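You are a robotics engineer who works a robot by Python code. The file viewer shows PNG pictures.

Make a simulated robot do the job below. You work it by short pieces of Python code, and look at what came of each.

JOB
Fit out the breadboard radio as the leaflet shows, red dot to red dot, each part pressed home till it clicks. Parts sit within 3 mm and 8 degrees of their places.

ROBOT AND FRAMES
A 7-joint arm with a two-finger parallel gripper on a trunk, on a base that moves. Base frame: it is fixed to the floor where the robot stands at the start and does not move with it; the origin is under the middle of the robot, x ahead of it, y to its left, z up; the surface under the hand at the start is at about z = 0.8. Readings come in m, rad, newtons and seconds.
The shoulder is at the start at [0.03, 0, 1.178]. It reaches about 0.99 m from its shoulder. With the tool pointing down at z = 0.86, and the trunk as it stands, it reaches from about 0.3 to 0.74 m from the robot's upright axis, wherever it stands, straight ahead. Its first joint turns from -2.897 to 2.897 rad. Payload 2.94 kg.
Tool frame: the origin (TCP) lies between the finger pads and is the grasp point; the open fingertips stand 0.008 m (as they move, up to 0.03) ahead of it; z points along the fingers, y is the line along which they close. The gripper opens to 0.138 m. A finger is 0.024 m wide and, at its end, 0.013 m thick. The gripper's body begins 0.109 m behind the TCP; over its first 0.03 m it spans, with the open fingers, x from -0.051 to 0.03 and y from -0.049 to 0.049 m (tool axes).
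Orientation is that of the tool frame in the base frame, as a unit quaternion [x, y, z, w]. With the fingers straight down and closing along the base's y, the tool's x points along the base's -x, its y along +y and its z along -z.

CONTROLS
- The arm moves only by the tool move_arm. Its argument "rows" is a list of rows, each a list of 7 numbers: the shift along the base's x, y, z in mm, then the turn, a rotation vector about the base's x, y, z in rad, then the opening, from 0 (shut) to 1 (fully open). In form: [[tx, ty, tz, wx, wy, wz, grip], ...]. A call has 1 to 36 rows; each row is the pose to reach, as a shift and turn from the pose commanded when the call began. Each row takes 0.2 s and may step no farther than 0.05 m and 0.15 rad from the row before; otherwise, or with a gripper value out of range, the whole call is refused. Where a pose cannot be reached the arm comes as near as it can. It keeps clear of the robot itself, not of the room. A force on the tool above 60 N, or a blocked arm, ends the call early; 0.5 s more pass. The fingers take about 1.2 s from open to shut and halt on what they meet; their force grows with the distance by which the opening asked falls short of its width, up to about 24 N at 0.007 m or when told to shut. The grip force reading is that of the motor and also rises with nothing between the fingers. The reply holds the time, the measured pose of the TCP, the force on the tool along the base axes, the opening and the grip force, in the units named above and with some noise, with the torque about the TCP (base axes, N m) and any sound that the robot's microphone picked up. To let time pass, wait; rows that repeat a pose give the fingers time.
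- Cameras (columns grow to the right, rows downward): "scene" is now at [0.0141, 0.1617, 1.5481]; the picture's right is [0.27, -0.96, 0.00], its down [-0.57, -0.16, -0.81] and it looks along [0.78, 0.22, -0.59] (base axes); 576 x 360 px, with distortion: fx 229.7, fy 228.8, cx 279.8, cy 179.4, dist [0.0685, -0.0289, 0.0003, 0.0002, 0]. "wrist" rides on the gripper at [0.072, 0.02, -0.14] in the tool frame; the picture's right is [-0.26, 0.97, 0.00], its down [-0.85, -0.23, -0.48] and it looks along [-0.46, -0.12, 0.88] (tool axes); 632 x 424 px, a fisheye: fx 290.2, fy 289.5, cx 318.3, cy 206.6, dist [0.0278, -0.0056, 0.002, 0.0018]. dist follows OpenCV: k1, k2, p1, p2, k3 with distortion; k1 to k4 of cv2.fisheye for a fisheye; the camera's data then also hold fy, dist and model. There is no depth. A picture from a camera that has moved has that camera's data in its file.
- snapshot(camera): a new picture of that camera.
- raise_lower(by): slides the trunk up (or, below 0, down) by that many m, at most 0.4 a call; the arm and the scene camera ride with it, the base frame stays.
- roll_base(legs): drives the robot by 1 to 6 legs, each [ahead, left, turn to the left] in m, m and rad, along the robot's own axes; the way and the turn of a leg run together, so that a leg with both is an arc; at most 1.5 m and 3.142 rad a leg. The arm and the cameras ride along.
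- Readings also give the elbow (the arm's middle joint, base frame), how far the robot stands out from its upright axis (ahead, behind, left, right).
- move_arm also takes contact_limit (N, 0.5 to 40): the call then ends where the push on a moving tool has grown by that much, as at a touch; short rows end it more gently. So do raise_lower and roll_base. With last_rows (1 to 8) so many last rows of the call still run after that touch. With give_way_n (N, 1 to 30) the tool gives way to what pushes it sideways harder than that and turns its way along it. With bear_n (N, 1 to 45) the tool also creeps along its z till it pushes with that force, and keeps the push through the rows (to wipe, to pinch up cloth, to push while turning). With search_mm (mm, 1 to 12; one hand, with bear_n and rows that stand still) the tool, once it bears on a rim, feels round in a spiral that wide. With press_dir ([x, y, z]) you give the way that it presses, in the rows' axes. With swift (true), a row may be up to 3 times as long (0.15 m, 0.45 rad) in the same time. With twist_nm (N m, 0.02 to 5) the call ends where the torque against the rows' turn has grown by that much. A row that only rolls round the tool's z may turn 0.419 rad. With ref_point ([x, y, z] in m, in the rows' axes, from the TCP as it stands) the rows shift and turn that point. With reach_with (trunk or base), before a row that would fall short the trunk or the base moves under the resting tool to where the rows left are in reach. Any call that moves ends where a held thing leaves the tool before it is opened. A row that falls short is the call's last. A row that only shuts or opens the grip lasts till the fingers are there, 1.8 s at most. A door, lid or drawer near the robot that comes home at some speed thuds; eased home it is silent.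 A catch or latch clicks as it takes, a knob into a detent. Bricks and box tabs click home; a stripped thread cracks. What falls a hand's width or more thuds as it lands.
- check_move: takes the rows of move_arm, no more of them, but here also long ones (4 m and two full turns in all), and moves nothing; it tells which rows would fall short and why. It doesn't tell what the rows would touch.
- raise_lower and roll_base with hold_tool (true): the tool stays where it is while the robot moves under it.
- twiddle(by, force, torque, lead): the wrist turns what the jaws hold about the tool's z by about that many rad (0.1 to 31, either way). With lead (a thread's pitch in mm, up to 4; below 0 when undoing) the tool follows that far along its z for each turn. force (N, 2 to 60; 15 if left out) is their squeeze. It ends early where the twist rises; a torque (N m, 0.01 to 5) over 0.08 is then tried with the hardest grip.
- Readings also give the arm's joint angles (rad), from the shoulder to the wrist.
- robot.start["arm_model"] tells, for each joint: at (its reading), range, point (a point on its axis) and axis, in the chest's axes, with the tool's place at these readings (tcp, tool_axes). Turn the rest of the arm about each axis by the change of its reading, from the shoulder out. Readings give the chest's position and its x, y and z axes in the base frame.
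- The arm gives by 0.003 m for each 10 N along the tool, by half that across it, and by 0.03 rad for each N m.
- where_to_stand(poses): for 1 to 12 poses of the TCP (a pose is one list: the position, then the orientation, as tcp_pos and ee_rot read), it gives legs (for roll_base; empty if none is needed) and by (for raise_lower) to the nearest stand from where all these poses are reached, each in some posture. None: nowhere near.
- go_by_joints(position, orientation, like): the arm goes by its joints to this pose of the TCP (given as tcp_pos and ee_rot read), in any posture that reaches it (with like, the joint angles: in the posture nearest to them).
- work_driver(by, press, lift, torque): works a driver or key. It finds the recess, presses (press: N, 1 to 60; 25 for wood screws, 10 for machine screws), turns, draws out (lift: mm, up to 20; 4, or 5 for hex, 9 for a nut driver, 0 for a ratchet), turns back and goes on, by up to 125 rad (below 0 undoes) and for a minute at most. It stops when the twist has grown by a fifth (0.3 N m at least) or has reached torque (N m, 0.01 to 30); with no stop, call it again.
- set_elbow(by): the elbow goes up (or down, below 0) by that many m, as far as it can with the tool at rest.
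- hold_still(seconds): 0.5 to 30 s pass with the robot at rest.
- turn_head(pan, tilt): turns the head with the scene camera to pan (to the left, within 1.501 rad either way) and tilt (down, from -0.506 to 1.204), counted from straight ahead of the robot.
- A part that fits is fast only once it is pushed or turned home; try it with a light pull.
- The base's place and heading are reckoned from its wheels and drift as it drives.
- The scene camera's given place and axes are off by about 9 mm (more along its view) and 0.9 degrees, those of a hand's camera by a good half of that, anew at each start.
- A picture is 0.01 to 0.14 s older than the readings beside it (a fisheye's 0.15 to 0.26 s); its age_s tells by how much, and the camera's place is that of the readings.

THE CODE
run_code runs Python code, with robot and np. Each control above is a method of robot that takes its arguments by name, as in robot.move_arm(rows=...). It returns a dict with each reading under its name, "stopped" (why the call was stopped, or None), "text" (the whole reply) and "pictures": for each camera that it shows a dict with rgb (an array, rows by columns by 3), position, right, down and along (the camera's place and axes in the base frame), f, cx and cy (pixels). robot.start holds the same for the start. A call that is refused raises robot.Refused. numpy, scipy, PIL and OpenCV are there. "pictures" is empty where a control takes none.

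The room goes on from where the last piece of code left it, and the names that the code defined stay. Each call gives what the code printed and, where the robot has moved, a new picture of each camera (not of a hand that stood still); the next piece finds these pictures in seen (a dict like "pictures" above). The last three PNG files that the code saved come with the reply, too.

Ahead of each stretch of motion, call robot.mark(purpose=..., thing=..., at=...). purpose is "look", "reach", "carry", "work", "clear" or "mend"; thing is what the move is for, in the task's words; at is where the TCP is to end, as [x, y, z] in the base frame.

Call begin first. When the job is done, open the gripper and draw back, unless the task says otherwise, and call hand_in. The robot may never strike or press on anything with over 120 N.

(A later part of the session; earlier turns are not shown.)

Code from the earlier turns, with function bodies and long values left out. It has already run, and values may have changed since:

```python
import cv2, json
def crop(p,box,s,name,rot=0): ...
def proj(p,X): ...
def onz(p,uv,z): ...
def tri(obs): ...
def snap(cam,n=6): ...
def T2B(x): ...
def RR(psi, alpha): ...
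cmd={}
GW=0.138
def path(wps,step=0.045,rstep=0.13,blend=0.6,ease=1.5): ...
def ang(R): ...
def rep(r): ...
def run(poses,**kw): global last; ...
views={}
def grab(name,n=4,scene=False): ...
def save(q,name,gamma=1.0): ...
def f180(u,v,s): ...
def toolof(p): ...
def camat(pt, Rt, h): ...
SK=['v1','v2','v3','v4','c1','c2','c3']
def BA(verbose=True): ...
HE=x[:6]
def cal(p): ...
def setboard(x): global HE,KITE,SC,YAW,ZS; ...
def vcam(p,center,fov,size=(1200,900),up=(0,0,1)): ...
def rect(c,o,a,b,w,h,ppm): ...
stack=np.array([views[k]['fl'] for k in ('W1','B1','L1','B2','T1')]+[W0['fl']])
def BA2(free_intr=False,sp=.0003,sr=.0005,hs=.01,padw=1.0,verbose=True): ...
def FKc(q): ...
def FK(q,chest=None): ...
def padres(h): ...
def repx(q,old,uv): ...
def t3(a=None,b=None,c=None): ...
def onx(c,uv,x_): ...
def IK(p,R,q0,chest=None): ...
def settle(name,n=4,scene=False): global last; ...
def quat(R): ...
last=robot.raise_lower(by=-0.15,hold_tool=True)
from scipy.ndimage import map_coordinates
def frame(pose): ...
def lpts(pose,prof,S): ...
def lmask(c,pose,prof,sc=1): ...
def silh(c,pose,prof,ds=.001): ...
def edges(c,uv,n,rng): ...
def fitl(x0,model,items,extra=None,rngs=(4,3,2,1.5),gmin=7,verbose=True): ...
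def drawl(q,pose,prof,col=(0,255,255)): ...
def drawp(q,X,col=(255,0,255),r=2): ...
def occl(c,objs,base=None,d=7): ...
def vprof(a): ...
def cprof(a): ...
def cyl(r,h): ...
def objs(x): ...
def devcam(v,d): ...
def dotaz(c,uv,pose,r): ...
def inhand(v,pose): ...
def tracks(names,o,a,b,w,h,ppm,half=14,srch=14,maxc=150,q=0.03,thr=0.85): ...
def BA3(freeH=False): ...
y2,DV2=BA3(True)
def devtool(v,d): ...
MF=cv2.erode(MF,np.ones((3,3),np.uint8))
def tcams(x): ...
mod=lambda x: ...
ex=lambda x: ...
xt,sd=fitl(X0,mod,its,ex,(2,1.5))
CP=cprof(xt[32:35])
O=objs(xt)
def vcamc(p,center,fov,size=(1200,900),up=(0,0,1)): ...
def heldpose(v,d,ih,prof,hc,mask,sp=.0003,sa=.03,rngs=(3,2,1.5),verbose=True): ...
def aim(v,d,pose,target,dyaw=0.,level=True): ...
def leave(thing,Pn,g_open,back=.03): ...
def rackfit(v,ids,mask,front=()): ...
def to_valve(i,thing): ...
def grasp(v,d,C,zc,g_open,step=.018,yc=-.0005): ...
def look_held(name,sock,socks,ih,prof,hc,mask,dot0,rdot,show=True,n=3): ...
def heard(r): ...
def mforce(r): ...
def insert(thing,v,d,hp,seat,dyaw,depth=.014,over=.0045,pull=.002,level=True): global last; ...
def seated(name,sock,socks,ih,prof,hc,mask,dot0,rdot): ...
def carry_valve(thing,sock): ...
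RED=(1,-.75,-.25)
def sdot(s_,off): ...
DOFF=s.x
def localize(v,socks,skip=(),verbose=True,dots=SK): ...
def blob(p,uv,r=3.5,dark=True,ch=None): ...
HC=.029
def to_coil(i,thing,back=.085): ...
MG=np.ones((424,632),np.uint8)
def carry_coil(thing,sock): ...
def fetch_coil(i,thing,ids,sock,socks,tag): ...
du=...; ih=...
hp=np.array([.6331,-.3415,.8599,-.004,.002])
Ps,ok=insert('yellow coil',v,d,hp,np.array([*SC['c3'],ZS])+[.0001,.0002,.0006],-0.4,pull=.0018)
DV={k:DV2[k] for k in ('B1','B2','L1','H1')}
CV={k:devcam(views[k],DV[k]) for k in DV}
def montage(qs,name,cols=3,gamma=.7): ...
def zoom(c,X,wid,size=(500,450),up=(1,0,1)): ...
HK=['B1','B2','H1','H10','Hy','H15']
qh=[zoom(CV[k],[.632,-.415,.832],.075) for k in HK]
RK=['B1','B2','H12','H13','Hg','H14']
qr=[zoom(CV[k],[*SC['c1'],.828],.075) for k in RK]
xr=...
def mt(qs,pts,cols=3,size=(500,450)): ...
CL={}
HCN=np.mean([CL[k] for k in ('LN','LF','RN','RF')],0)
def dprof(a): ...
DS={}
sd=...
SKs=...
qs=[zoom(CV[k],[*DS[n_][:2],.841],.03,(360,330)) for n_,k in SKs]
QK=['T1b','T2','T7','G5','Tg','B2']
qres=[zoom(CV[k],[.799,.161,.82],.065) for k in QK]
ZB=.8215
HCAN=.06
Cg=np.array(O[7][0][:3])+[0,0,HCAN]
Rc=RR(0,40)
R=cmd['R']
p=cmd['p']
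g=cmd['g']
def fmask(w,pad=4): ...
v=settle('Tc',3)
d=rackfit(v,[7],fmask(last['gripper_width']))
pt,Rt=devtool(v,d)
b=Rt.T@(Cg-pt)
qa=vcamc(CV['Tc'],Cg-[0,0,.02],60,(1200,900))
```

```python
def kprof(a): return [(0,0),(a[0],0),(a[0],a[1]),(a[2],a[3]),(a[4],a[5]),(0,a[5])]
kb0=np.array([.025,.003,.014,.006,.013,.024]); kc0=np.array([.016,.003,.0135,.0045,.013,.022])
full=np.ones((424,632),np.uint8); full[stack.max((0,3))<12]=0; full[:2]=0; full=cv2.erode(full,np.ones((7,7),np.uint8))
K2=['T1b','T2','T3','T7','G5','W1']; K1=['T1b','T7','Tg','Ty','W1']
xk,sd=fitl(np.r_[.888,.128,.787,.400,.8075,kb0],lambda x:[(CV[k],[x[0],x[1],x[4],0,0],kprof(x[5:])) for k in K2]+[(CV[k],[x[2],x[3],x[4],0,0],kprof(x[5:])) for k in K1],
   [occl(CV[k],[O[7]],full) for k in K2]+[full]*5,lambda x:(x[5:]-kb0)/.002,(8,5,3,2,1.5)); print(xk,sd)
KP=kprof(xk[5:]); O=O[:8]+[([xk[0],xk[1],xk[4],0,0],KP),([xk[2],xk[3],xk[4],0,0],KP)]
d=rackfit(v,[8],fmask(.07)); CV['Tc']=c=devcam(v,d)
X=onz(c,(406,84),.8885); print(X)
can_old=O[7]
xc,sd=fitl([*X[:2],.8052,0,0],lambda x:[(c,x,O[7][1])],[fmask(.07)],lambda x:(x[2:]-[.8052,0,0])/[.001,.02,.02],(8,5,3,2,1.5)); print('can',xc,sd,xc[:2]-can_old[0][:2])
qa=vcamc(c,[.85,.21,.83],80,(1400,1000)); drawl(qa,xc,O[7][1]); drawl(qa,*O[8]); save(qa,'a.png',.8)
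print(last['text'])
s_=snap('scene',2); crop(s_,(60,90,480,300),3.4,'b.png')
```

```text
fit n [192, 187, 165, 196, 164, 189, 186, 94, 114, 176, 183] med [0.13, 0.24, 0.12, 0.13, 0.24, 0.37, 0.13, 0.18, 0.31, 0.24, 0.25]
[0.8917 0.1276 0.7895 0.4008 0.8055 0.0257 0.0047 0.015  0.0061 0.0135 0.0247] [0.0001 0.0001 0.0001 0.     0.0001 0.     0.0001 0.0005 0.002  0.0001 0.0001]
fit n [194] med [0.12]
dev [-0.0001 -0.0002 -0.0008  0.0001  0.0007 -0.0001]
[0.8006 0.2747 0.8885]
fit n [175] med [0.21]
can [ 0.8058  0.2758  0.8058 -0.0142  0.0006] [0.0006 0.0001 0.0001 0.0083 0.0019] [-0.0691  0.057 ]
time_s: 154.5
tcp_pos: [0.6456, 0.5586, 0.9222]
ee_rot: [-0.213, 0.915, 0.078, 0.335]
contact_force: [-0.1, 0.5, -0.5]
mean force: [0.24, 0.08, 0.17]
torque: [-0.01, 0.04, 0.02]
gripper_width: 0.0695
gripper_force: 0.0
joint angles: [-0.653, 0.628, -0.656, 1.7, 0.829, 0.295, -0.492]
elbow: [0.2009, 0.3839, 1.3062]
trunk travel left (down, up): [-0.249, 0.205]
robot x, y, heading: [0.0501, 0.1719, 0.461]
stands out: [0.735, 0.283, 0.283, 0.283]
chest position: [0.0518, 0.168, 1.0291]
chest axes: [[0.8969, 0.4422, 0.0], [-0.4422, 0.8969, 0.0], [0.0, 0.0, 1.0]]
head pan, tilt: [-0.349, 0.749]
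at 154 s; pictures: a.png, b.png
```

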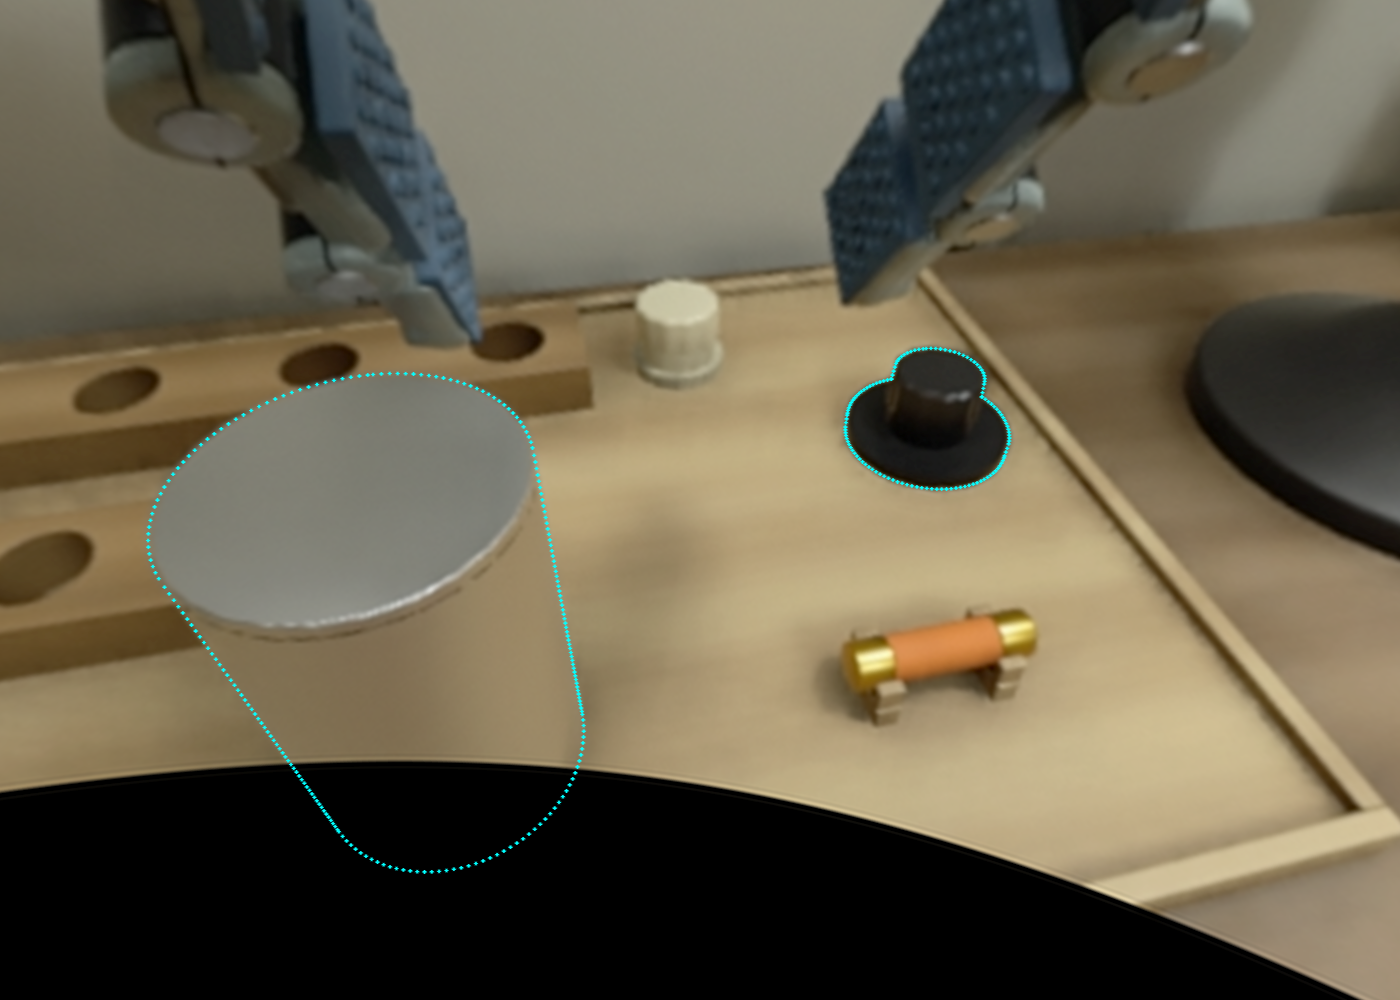

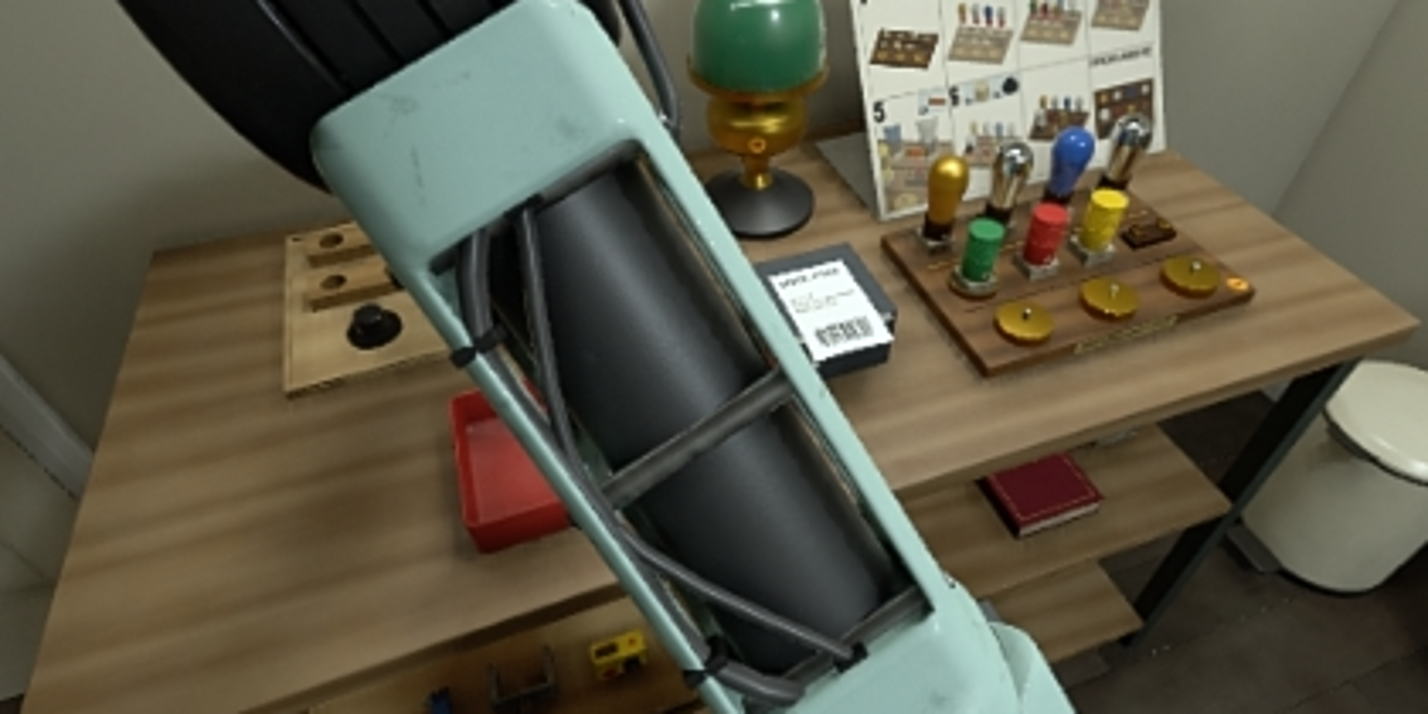

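```python
O[7]=([.805,.2758,.8055,0,0],O[7][1]); Cg=np.array(O[7][0][:3])+[0,0,HCAN]
robot.mark(purpose='reach',thing='can',at=T2B(Cg-Rc[:,2]*.013).tolist())
run(path([([.80,.233,.947],Rc,.07/GW),(Cg-Rc[:,2]*.085,Rc,.07/GW)],step=.035,blend=2))
v=settle('Tc2',3); fm=fmask(last['gripper_width']); d=rackfit(v,[8,9],fm); CV['Tc2']=c=devcam(v,d)
xc,sd=fitl(O[7][0][:3],lambda x:[(CV[k],[*x,0,0],O[7][1]) for k in ('Tc','Tc2')],[fm]*2,lambda x:(x[2:]-.8055)/.001,(5,3,2,1.5)); print('can',xc,sd)
O[7]=([*xc,0,0],O[7][1]); Cg=xc+[0,0,HCAN]; pt,Rt=devtool(v,d); print('can in tool',Rt.T@(Cg-pt),ang(Rt))
qa=vcamc(c,Cg-[0,0,.02],80,(1300,900))
for o in O[7:]: drawl(qa,*o)
save(qa,'a.png',.8)
```

```text
t 155.9 p [0.7493 0.2761 0.9301] ang [ 0.11 40.12  0.06] F [-0.2  0.4  0.1] T [ 0.    0.03 -0.02] w 0.0695 gf 0.1 stop None
   q [-1.011, 0.532, -0.857, 1.923, 0.775, 0.225, -0.337] base [0.0501, 0.1719, 0.461] chest z 1.0281 ["joints allow a turn about the tool's z of: [3.665, -4.363]"]
fit n [128, 187] med [0.13, 0.12]
dev [-0.0004  0.0006 -0.0015  0.0001  0.001  -0.001 ]
fit n [177, 307] med [0.25, 0.24]
can [0.805  0.2758 0.8056] [0.0001 0.     0.0001]
can in tool [-0.0011 -0.0008  0.084 ] [-0.02 40.09  0.07]
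at 156 s; pictures: scene, wrist, a.png
```

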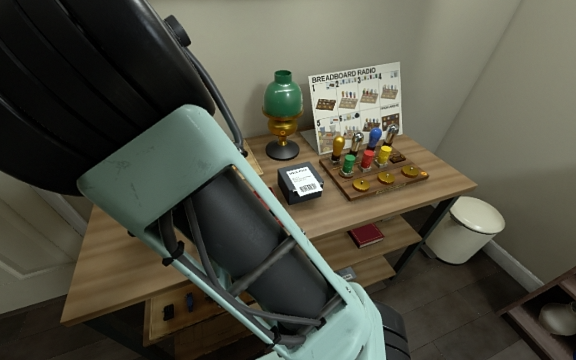

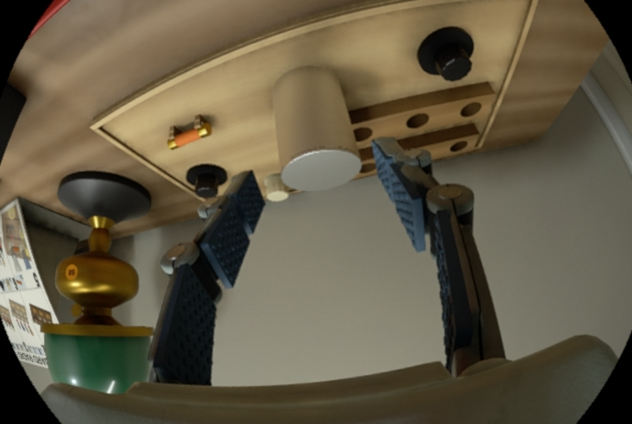

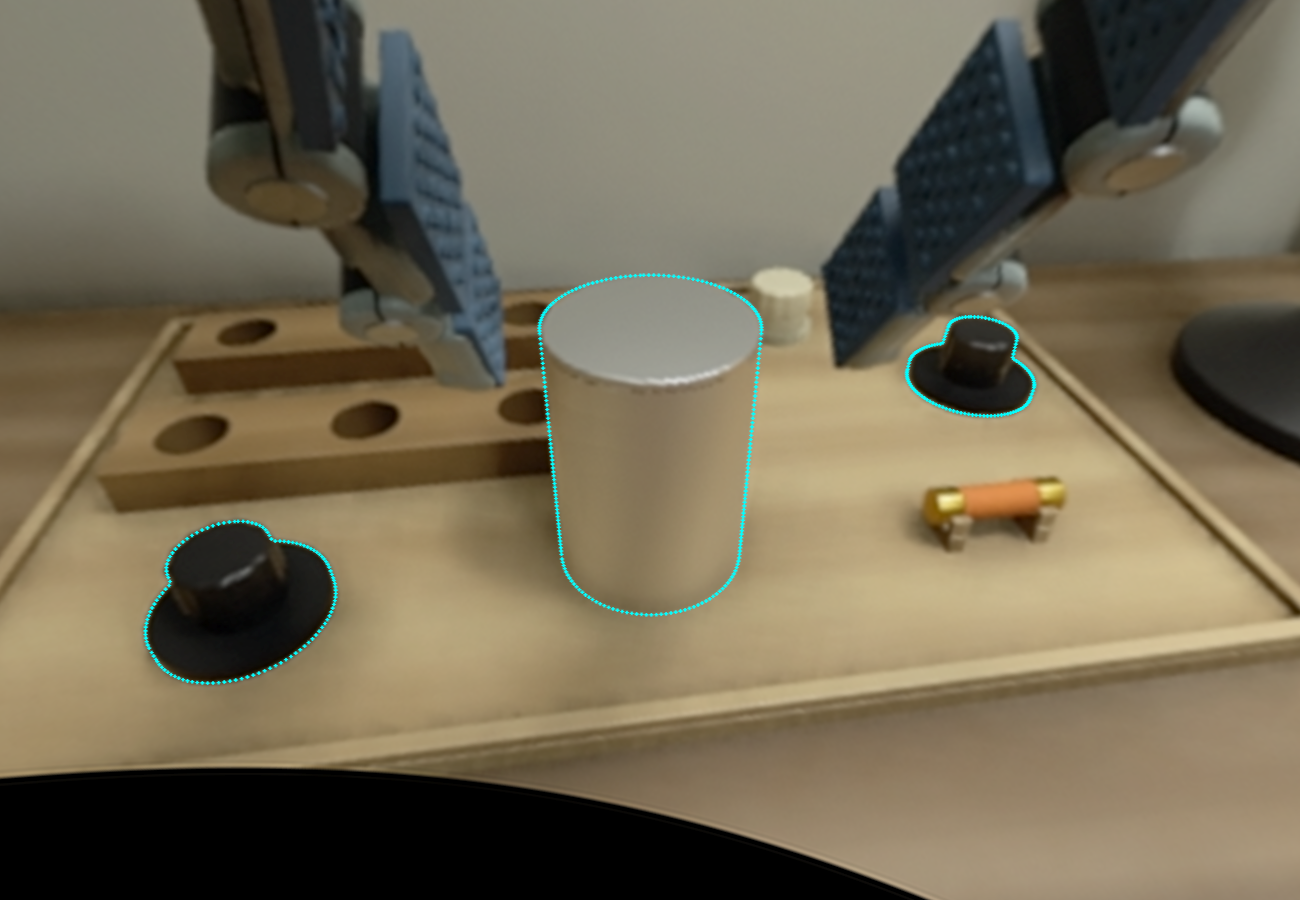

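```python
Pg=grasp(v,d,Cg,.013,.07,step=.022)
G=settle('Gc',3); rep(last); fm=fmask(last['gripper_width'],3)
dG=rackfit(G,[7,8,9],fm); CV['Gc']=devcam(G,dG); pt,Rt=devtool(G,dG); ih=(Rt.T@(np.array(O[7][0][:3])-pt),Rt.T); print(ih[0],Rt.T@(Cg-pt))
hp=heldpose(G,dG,ih,O[7][1],HCAN,fm)
qa=vcamc(CV['Gc'],Cg-[0,0,.02],85,(1300,900))
for o in O[7:]: drawl(qa,*o)
save(qa,'a.png',.8)
```

```text
t 157.7 p [0.7964 0.2769 0.8769] ang [-0.07 40.08 -0.11] F [ 0.1 -0.6 -0.3] T [-0.04 -0.03  0.  ] w 0.0695 gf 0.2 stop None
   q [-0.759, 0.667, -0.613, 1.789, 0.853, 0.157, -0.421] base [0.0501, 0.1719, 0.461] chest z 1.0281 ["joints allow a turn about the tool's z of: [3.84, -4.363]"]
t 158.8 p [0.7962 0.2765 0.877 ] ang [-0.07 40.08 -0.11] F [ 0.1 -0.3 -0.1] T [-0.   -0.03  0.  ] w 0.0566 gf 23.2 stop None
   q [-0.757, 0.665, -0.609, 1.791, 0.853, 0.154, -0.422] base [0.0501, 0.1719, 0.461] chest z 1.0281 ['mean force: [0.01, 0.0, -0.04]', "joints allow a turn about the tool's z of: [3.84, -4.363]"]
t 159.3 p [0.7962 0.2765 0.877 ] ang [-0.07 40.08 -0.11] F [0.1 0.5 0.2] T [-0.01 -0.03  0.03] w 0.0566 gf 23.6 stop None
   q [-0.757, 0.665, -0.609, 1.791, 0.853, 0.154, -0.422] base [0.0501, 0.1719, 0.461] chest z 1.0281 ['mean force: [-0.03, 0.16, -0.06]']
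fit n [193, 159, 192] med [0.25, 0.13, 0.25]
dev [-0.0009 -0.0001 -0.0012  0.0012  0.0025 -0.0015]
[ 0.0389 -0.0006  0.0584] [ 0.0004 -0.0006  0.0124]
fit n [194] med [0.14]
held [ 0.8055  0.2757  0.8054 -0.008   0.0024] vs grip [ 0.0006 -0.0001 -0.0002 -0.008   0.0024]
at 159 s; pictures: scene, wrist, a.png
```

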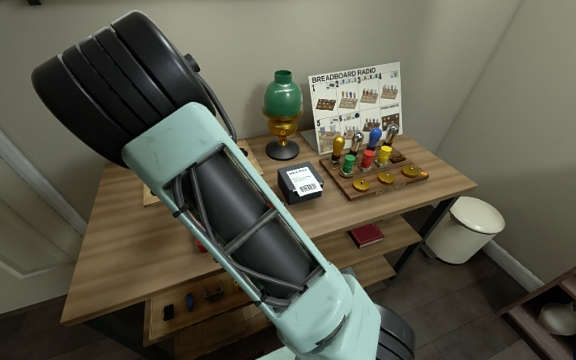

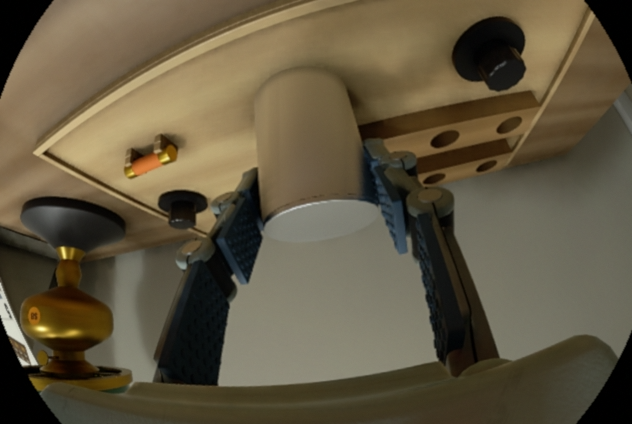

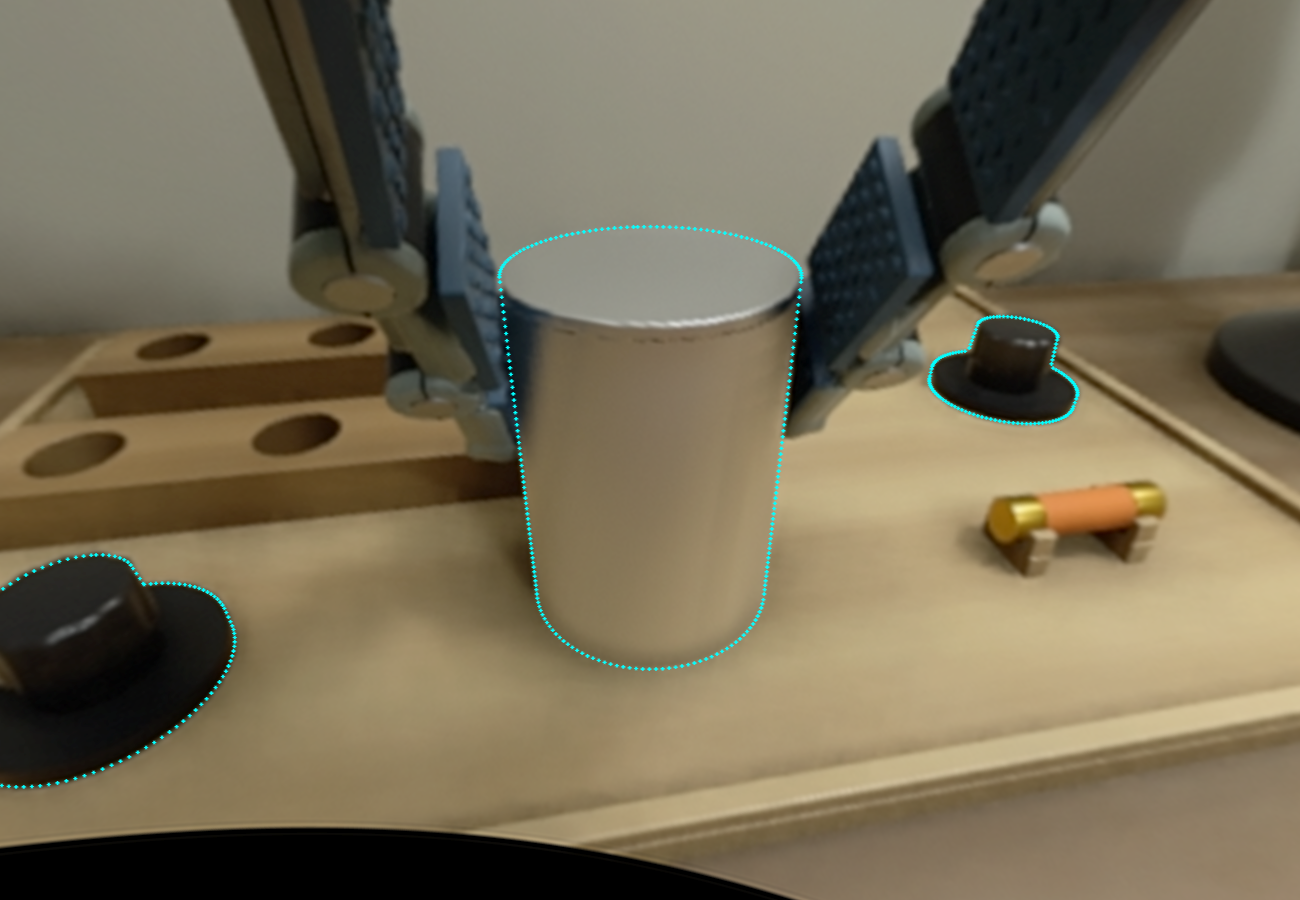

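```python
RING=([*xr[:2],ZB,0,0],cyl(.0264,.009))
def loc2(v,mask,lathes,dots=SK,verbose=True):
    d=np.zeros(6); 
    items=[mask if not front else (lambda uv,X,p=p:(X[:,0]<p[0]+.005)&(map_coordinates(mask,[uv[:,1],uv[:,0]],order=0)>0)) for p,pr,front in lathes]
    mod=lambda d:[(devcam(v,d),p,pr) for p,pr,_ in lathes]; pri=lambda d:d/np.r_[[.002]*3,[.002]*3]
    d,sd=fitl(d,mod,items,pri,(6,3),verbose=False); c=devcam(v,d); P=[];U=[]
    for s_ in dots:
        u=proj(c,sdot(s_,DOFF))
        if not(5<u[1]<418 and 5<u[0]<626) or not mask[int(u[1]),int(u[0])]: continue
        try: b=blob(c,u,4.5,False,RED)
        except Exception: continue
        if 25<b[1]<200 and np.linalg.norm(b[0]-u)<1.3 and .8<abs(b[2])<3.5: P.append(sdot(s_,DOFF));U.append(b[0])
    ex=(lambda d:np.r_[pri(d),((proj(devcam(v,d),np.array(P))-np.array(U))/.25).ravel()]) if P else pri
    d,sd=fitl(d,mod,items,ex,(2,1.5),verbose=verbose)
    if verbose: print('loc2 dots',len(P),'dev',d,'sd',sd[:3])
    return d
DISC={k:([*DS[k][:3],0,0],cyl(*DS[k][3:5]),False) for k in DS}
S=np.array([*xr[:2],ZB])-Rc@ih[0]+[-.0008,.0003,0]
robot.mark(purpose='carry',thing='can',at=T2B(S).tolist()); p=cmd['p']
run(path([(p+[-.002,0,.10],Rc,0),([.69,.11,1.0],Rc,0),([.625,-.11,1.005],Rc,0),(S+[0,0,.113],Rc,0),(S+[0,0,.088],Rc,0)],blend=1.2,ease=2))
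v=settle('Hc',3); rep(last)
cT=dict(camat(np.zeros(3),np.eye(3),HE),rgb=v['rgb'])
def heldmask(v,ih,prof,fm):
    pt,Rt=toolof(v); o=pt+Rt@ih[0]; ax=(Rt@ih[1])[:,2]; return occl(cal(v),[([*o,*ax[:2]],prof)],fm)
d=loc2(v,heldmask(v,ih,O[7][1],fm),[DISC['M'],DISC['R'],(*RING,True)]); hp=heldpose(v,d,ih,O[7][1],HCAN,fm,sp=.0002); print(hp[:3]-[*xr[:2],ZB])
q=vcamc(devcam(v,d),[*xr[:2],.89],70,(1100,1100)); drawl(q,hp,O[7][1]); drawl(q,*RING); drawl(q,[*SC['c1'],ZS,0,0],CP); save(q,'a.png',.8)
```

```text
t 163.0 p [ 0.6234 -0.1959  0.9804] ang [ 0.1  40.23  0.04] F [ 0.7 -0.4 -0.7] T [ 0.    0.01 -0.01] w 0.0566 gf 23.4 stop None
   q [0.066, 0.445, -0.949, 1.897, 1.276, 0.923, -1.7] base [0.0501, 0.1719, 0.461] chest z 1.0288 ["joints allow a turn about the tool's z of: [4.712, -1.396]"]
t 163.5 p [ 0.6233 -0.1955  0.9803] ang [ 0.08 40.1  -0.04] F [-0.1 -0.4  0.6] T [-0.01 -0.02  0.06] w 0.0566 gf 23.6 stop None
   q [0.065, 0.443, -0.949, 1.897, 1.272, 0.923, -1.698] base [0.0501, 0.1719, 0.461] chest z 1.0288 ['mean force: [-0.16, -0.14, -0.68]']
fit n [113, 187, 68] med [0.13, 0.14, 0.21]
loc2 dots 3 dev [ 0.0002  0.0006  0.0001 -0.0007  0.0009 -0.0015] sd [0.0003 0.0002 0.0002]
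fit n [217] med [0.21]
held [ 0.6325 -0.1971  0.9085 -0.0037  0.0015] vs grip [ 0.0001 -0.0002 -0.0003 -0.0006  0.0015]
[ 0.0014 -0.0005  0.087 ]
at 163 s; pictures: scene, wrist, a.png
```

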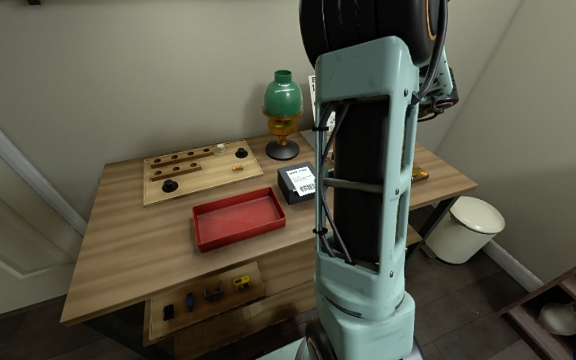

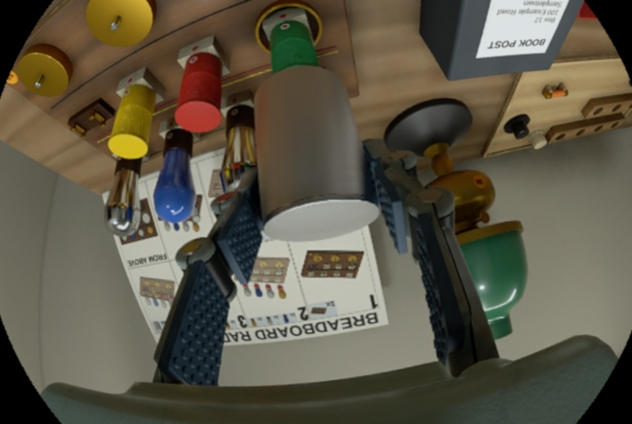

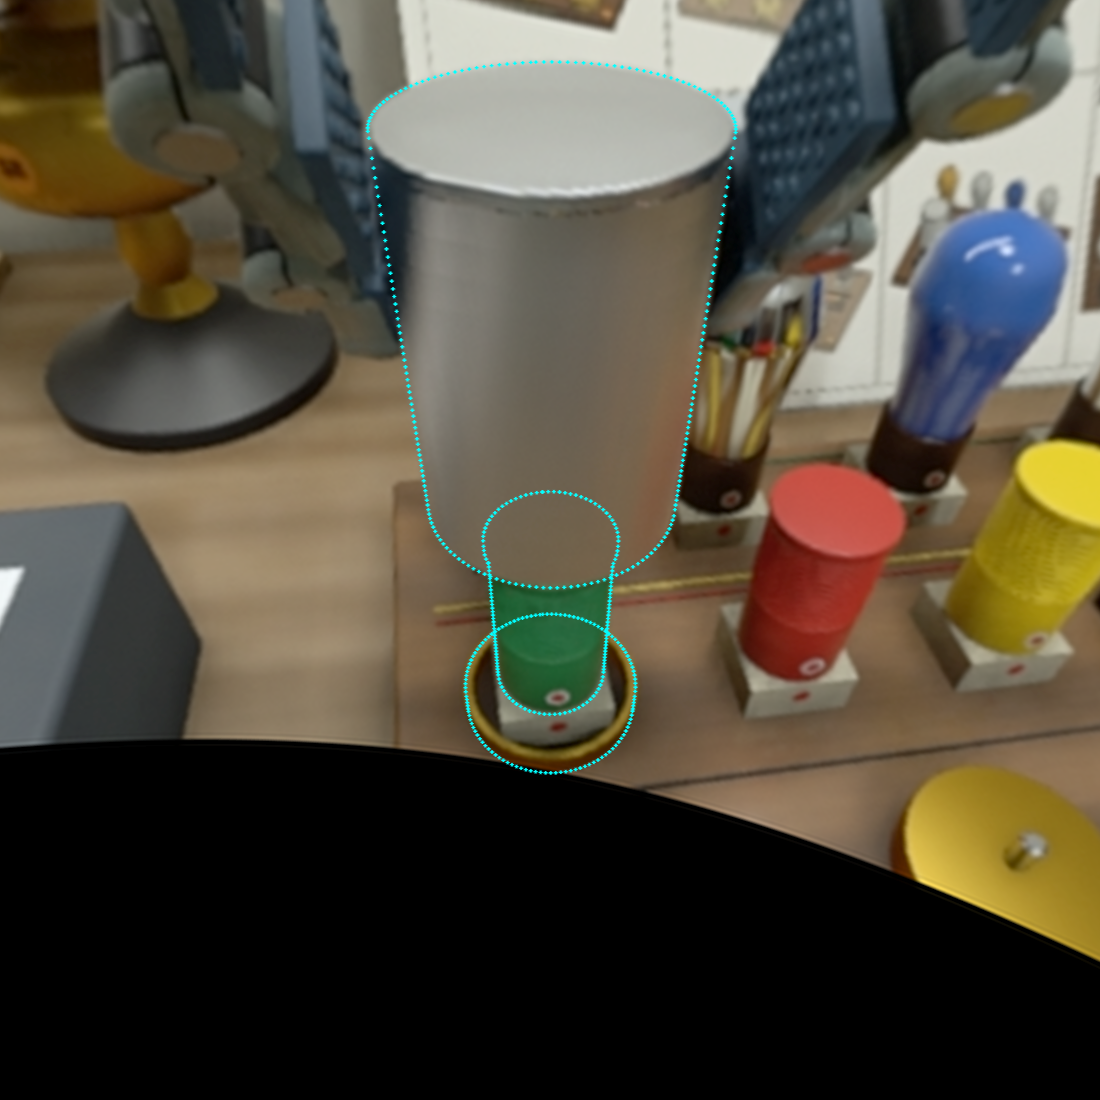

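```python
P,R=aim(v,d,hp,[*xr[:2],ZB+.02]); 
run(path([(P+[0,0,.05],R,0),(P,R,0)],step=.018))
v=settle('Hc2',3); rep(last)
d=loc2(v,heldmask(v,ih,O[7][1],fm),[DISC['L'],DISC['M'],DISC['R'],(*RING,True)]); hp=heldpose(v,d,ih,O[7][1],HCAN,fm,sp=.0002); print(hp[:3]-[*xr[:2],ZB])
q=vcamc(devcam(v,d),[*xr[:2],.865],60,(1100,1100)); drawl(q,hp,O[7][1]); drawl(q,*RING); save(q,'a.png',.8)
```

```text
t 164.8 p [ 0.6216 -0.1953  0.913 ] ang [ 0.12 39.66  0.17] F [ 0.1 -0.7 -0.6] T [0.04 0.   0.  ] w 0.0566 gf 23.9 stop None
   q [0.152, 0.541, -0.848, 1.965, 1.442, 0.883, -1.887] base [0.0501, 0.1719, 0.461] chest z 1.0288 ["joints allow a turn about the tool's z of: [4.887, -1.047]"]
t 165.3 p [ 0.6219 -0.1949  0.913 ] ang [ 0.12 39.66  0.17] F [ 0.2 -0.3 -1.4] T [ 0.    0.   -0.01] w 0.0566 gf 23.7 stop None
   q [0.15, 0.541, -0.848, 1.965, 1.442, 0.883, -1.887] base [0.0501, 0.1719, 0.461] chest z 1.0288 ['mean force: [-0.45, 0.09, -0.61]']
fit n [87, 190, 122, 69] med [0.13, 0.14, 0.23, 0.13]
loc2 dots 2 dev [ 0.001  -0.0007  0.0002  0.0002 -0.     -0.0017] sd [0.0002 0.0001 0.0002]
fit n [222] med [0.13]
held [ 0.6303 -0.1957  0.8422  0.0011 -0.008 ] vs grip [ 0.0003  0.0001 -0.0002 -0.0051 -0.0039]
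[-0.0008  0.0009  0.0207]
at 165 s; pictures: scene, wrist, a.png
```

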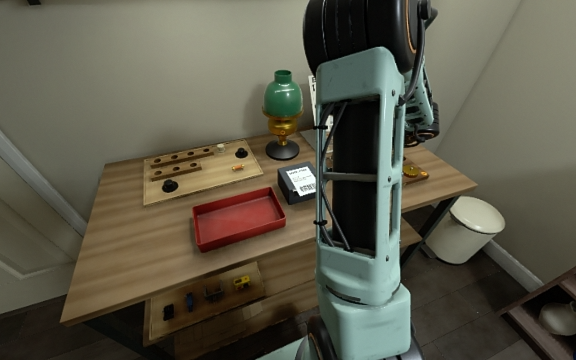

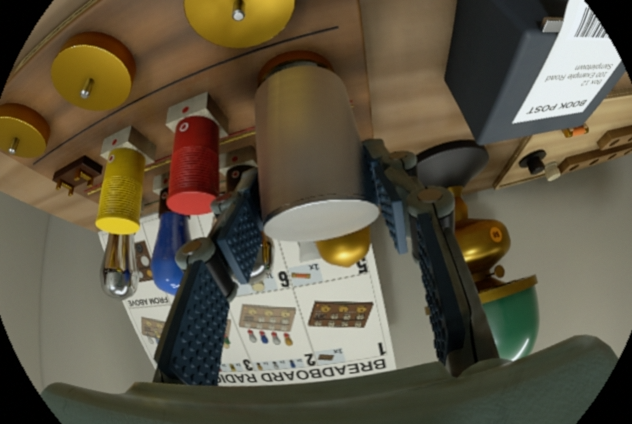

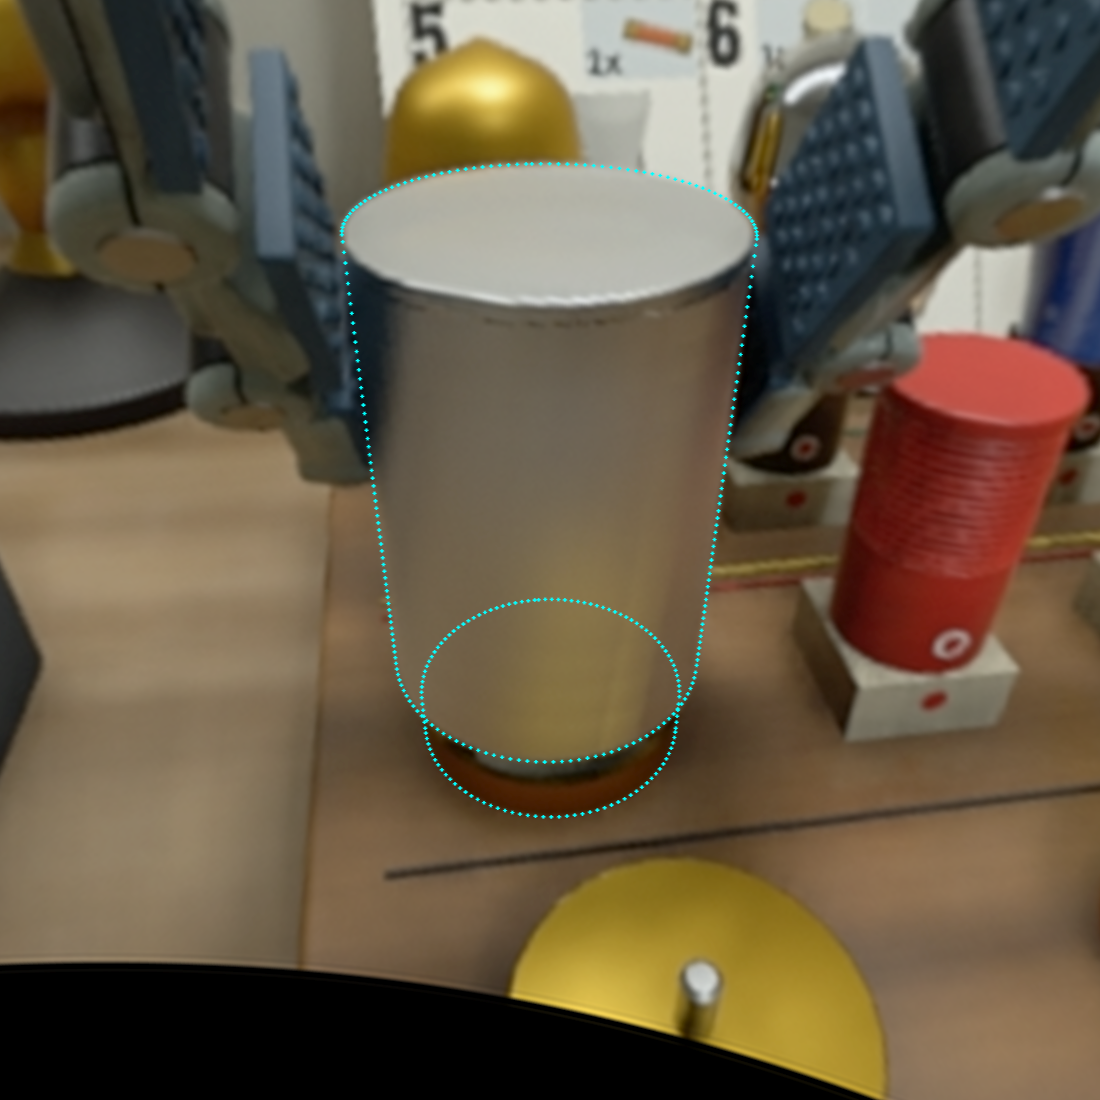

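```python
hp[3:]=[.002,-.004]
Ps,ok=insert('can',v,d,hp,[xr[0],xr[1]+.0002,ZB+.0003],0,depth=.012,pull=.0018); print(ok)
v=grab('Hc3',3)
d=loc2(v,heldmask(v,ih,O[7][1],fm),[DISC['L'],DISC['M'],DISC['R']]); hp=heldpose(v,d,ih,O[7][1],HCAN,fm,sp=.0002); print(hp[:3]-[*xr[:2],ZB])
q=vcamc(devcam(v,d),[*xr[:2],.855],60,(1000,1000)); drawl(q,hp,O[7][1]); save(q,'a.png',.8)
```

```text
t 166.9 p [ 0.6227 -0.1955  0.901 ] ang [ 0.08 39.99 -0.02] F [ 0.5  0.3 -0.4] T [0.03 0.01 0.01] w 0.0566 gf 23.5 stop stopped in row 5: the force on the tool changed by as much as was asked; the commanded pose now lies on the row's line, as far along as the tool got
   q [0.171, 0.564, -0.822, 1.974, 1.491, 0.876, -1.937] base [0.0501, 0.1719, 0.461] chest z 1.0287 ["joints allow a turn about the tool's z of: [4.887, -1.047]", "stopped in row 5: the force on the tool changed by as much as was asked; the commanded pose now lies on the row's line, as far along as the tool got"]
False
fit n [95, 186, 117] med [0.12, 0.13, 0.25]
loc2 dots 2 dev [0.001  0.0006 0.0003 0.0007 0.0001 0.0002] sd [0.0002 0.0001 0.0002]
fit n [236] med [0.13]
held [ 0.6322 -0.1971  0.8303 -0.0015  0.0007] vs grip [-0.0001 -0.     -0.0001  0.0006  0.0009]
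[ 0.001  -0.0005  0.0088]
at 167 s; pictures: scene, wrist, a.png
```

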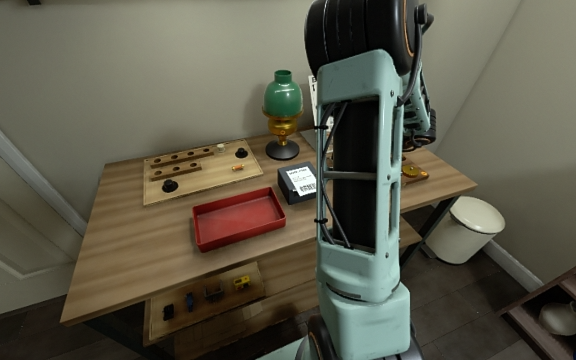

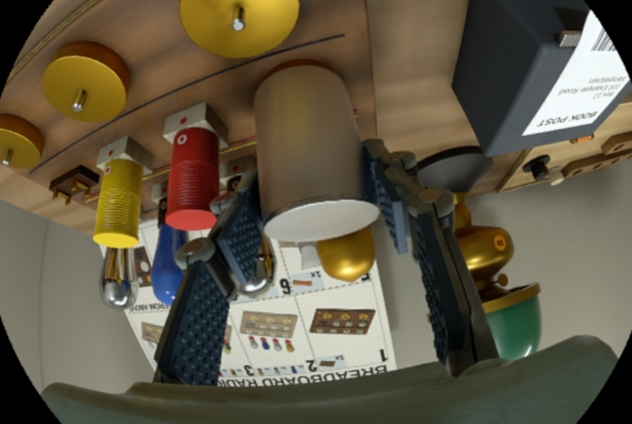

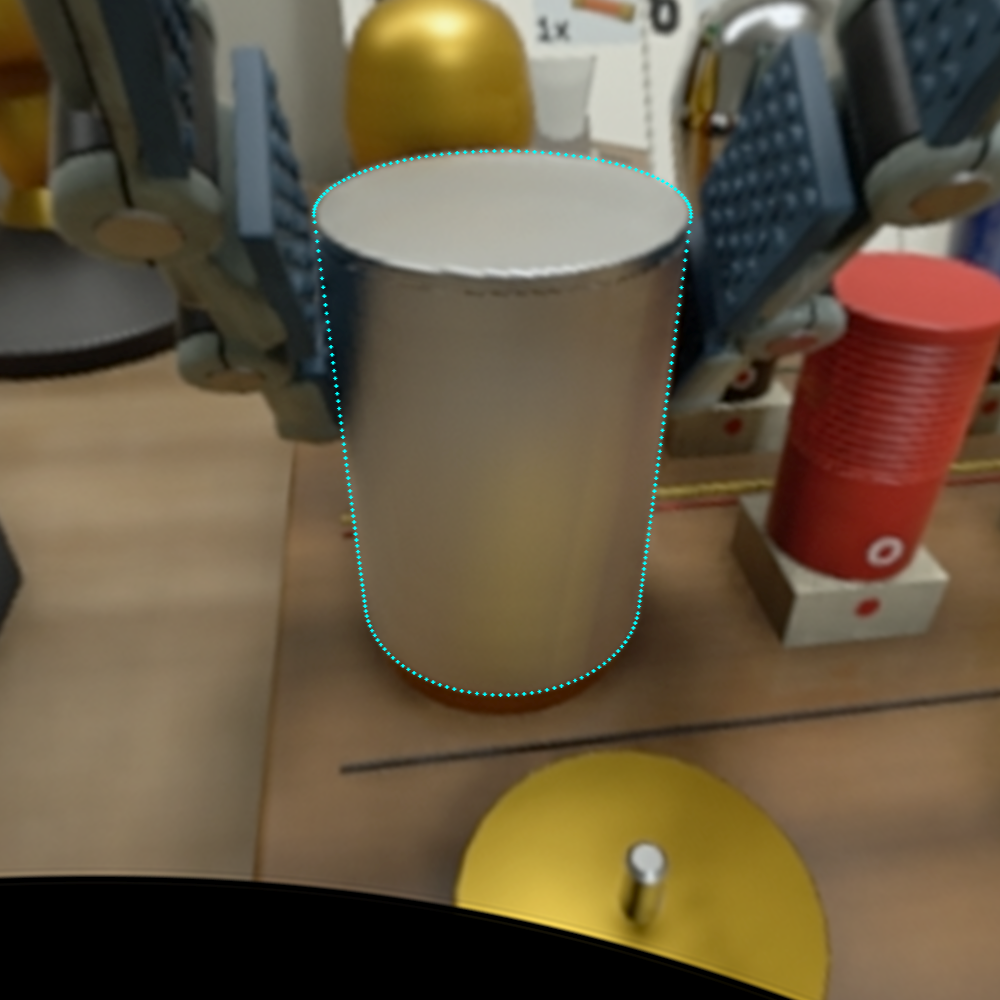

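```python
v=settle('Hc4',4); rep(last)
d=loc2(v,heldmask(v,ih,O[7][1],fm),[DISC['L'],DISC['M'],DISC['R']]); hp=heldpose(v,d,ih,O[7][1],HCAN,fm,sp=.0002); print(hp[:3]-[*xr[:2],ZB])
hp2=heldpose(v,d,ih,O[7][1],HCAN,fm,sp=.002,sa=.004); print(hp2[:3]-[*xr[:2],ZB])
```

```text
t 167.5 p [ 0.6226 -0.1957  0.901 ] ang [ 0.15 40.15  0.17] F [0.5 1.  0.1] T [ 0.11 -0.01 -0.01] w 0.0566 gf 23.4 stop None
   q [0.175, 0.565, -0.822, 1.972, 1.491, 0.881, -1.936] base [0.0501, 0.1719, 0.461] chest z 1.0288 ['mean force: [0.23, 0.65, 0.13]']
fit n [95, 187, 116] med [0.14, 0.13, 0.25]
loc2 dots 2 dev [ 0.0002 -0.0015  0.0001  0.0005  0.0001 -0.0011] sd [0.0002 0.0001 0.0002]
fit n [234] med [0.13]
held [ 0.632  -0.1972  0.8302 -0.0019 -0.002 ] vs grip [-0.0001 -0.     -0.0001  0.0011  0.0006]
[ 0.0009 -0.0006  0.0087]
fit n [235] med [0.13]
held [ 0.6321 -0.1972  0.8301 -0.0032 -0.0021] vs grip [-0.     -0.     -0.0001 -0.0002  0.0006]
[ 0.001  -0.0006  0.0086]
at 167 s; pictures: scene, wrist
```

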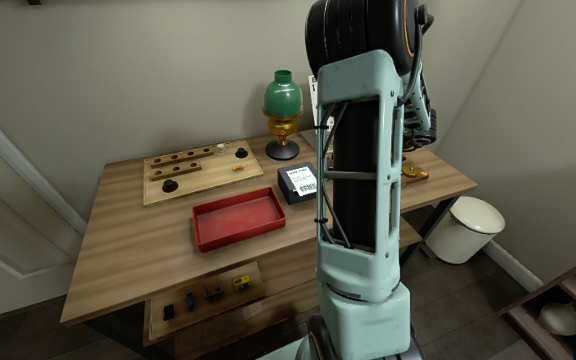

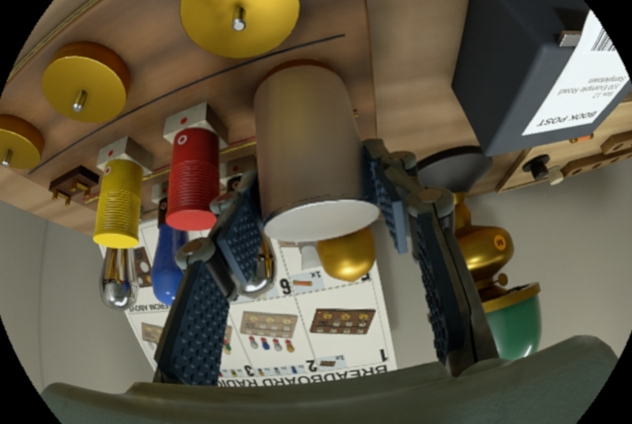

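```python
R=cmd['R']; Ps=cmd['p']+[-.001,.0006,-.0084]
run([(Ps+[0,0,z],R,0) for z in (.0088,.0075,.006,.0045,.003)],contact_limit=4)
v=settle('Hc5',3); rep(last)
d=loc2(v,heldmask(v,ih,O[7][1],fm),[DISC['L'],DISC['M'],DISC['R']]); hp=heldpose(v,d,ih,O[7][1],HCAN,fm,sp=.0002); print(hp[:3]-[*xr[:2],ZB])
```

```text
t 169.0 p [ 0.6222 -0.1959  0.8953] ang [ 0.2  39.78 -0.27] F [ 2.3 -0.3 -0.3] T [-0.06 -0.06 -0.02] w 0.0566 gf 23.2 stop None
   q [0.175, 0.571, -0.817, 1.983, 1.504, 0.867, -1.955] base [0.0501, 0.1719, 0.461] chest z 1.0288 ["joints allow a turn about the tool's z of: [4.887, -1.047]"]
t 169.5 p [ 0.6222 -0.196   0.8953] ang [ 0.1  39.79 -0.23] F [ 1.2  1.  -0.8] T [ 0.05 -0.09  0.02] w 0.0566 gf 24.2 stop None
   q [0.175, 0.571, -0.815, 1.983, 1.506, 0.869, -1.957] base [0.0501, 0.1719, 0.461] chest z 1.0288 ['mean force: [1.23, 0.95, -0.92]']
fit n [100, 190, 116] med [0.21, 0.15, 0.28]
loc2 dots 2 dev [ 0.0019 -0.0002  0.0006  0.0011 -0.0003 -0.0012] sd [0.0002 0.0001 0.0002]
fit n [232] med [0.13]
held [ 0.6312 -0.1969  0.8243  0.0007  0.0062] vs grip [ 0.0001 -0.0001 -0.0001  0.0003  0.0021]
[ 0.     -0.0003  0.0028]
at 169 s; pictures: scene, wrist
```

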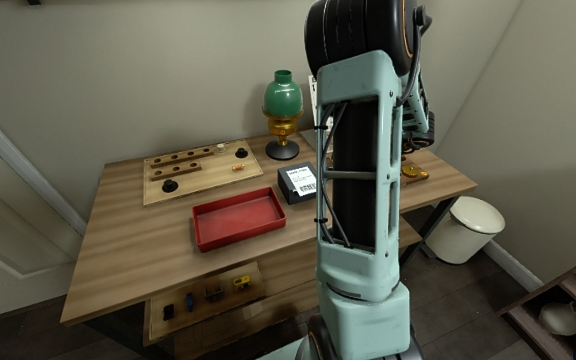

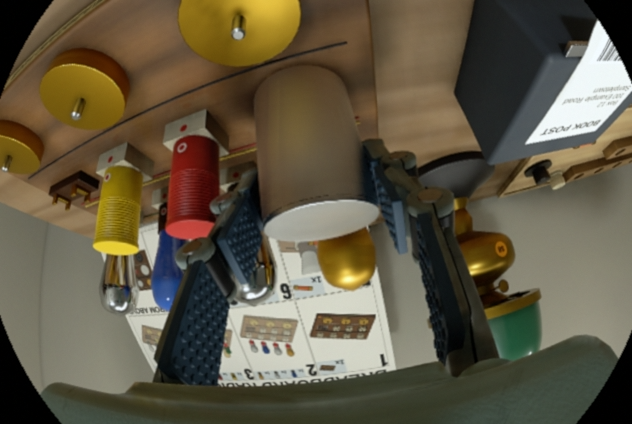

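```python
def press(Ps,R,over=.0045,pull=.0018,z0=.001):
    global last
    run([(Ps+[0,0,z],R,0) for z in np.linspace(z0,-over,4)]); hd=heard(last)
    if not hd:
        last=robot.hold_still(seconds=.5); rep(last); hd+=heard(last)
    if not hd: return False
    run([(Ps+[0,0,z],R,0) for z in (-.001,pull)])
    last=robot.hold_still(seconds=.5); rep(last)
    return mforce(last)[2]<-2
Ps=Ps+[.0003,.0002,0]
ok=press(Ps,R); print(ok)
v=grab('Hc6',3)
d=loc2(v,heldmask(v,ih,O[7][1],fm),[DISC['L'],DISC['M'],DISC['R']]); hp=heldpose(v,d,ih,O[7][1],HCAN,fm,sp=.0002); print(hp[:3]-[*xr[:2],ZB])
# resistor: outline of its orange body and brass caps, from the pictures already taken
QK=['T1b','T2','Tc','Tc2','Gc','T7']
qres=[zoom(CV[k],[.799,.161,.82],.065) for k in QK]; montage(qres,'b.png')
s_=snap('scene',3); crop(s_,(130,125,280,215),8,'a.png')
```

```text
t 170.4 p [ 0.6217 -0.1954  0.8917] ang [-0.12 40.16 -0.24] F [ 1.3 -0.2  7.8] T [ 0.09 -0.02  0.04] w 0.0566 gf 24.0 stop None
   q [0.183, 0.578, -0.808, 1.986, 1.524, 0.871, -1.972] base [0.0501, 0.1719, 0.461] chest z 1.0289 ["joints allow a turn about the tool's z of: [4.887, -1.047]", 'heard: snap']
t 171.1 p [ 0.6218 -0.1955  0.8917] ang [ 0.02 39.93 -0.11] F [ 2.   0.9 -4. ] T [ 0.06 -0.11 -0.06] w 0.0566 gf 23.8 stop None
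   q [0.18, 0.572, -0.81, 1.984, 1.513, 0.867, -1.962] base [0.0501, 0.1718, 0.461] chest z 1.0286 ["joints allow a turn about the tool's z of: [4.887, -1.047]"]
t 171.6 p [ 0.6219 -0.1954  0.8918] ang [-0.01 39.8  -0.19] F [-1.3  0.6 -5.7] T [ 0.07 -0.06 -0.04] w 0.0566 gf 24.2 stop None
   q [0.178, 0.574, -0.81, 1.983, 1.51, 0.867, -1.96] base [0.0501, 0.1719, 0.461] chest z 1.0287 ['mean force: [0.03, 0.39, -5.03]']
True
fit n [109, 184, 114] med [0.21, 0.22, 0.26]
loc2 dots 2 dev [ 0.0012 -0.0001 -0.0006  0.0006  0.0011  0.0002] sd [0.0002 0.0001 0.0002]
fit n [208] med [0.14]
held [ 0.6316 -0.1969  0.8214 -0.0088  0.0047] vs grip [ 0.0007 -0.     -0.0002 -0.0099  0.002 ]
[ 0.0005 -0.0003 -0.0001]
at 172 s; pictures: scene, wrist, b.png, a.png
```

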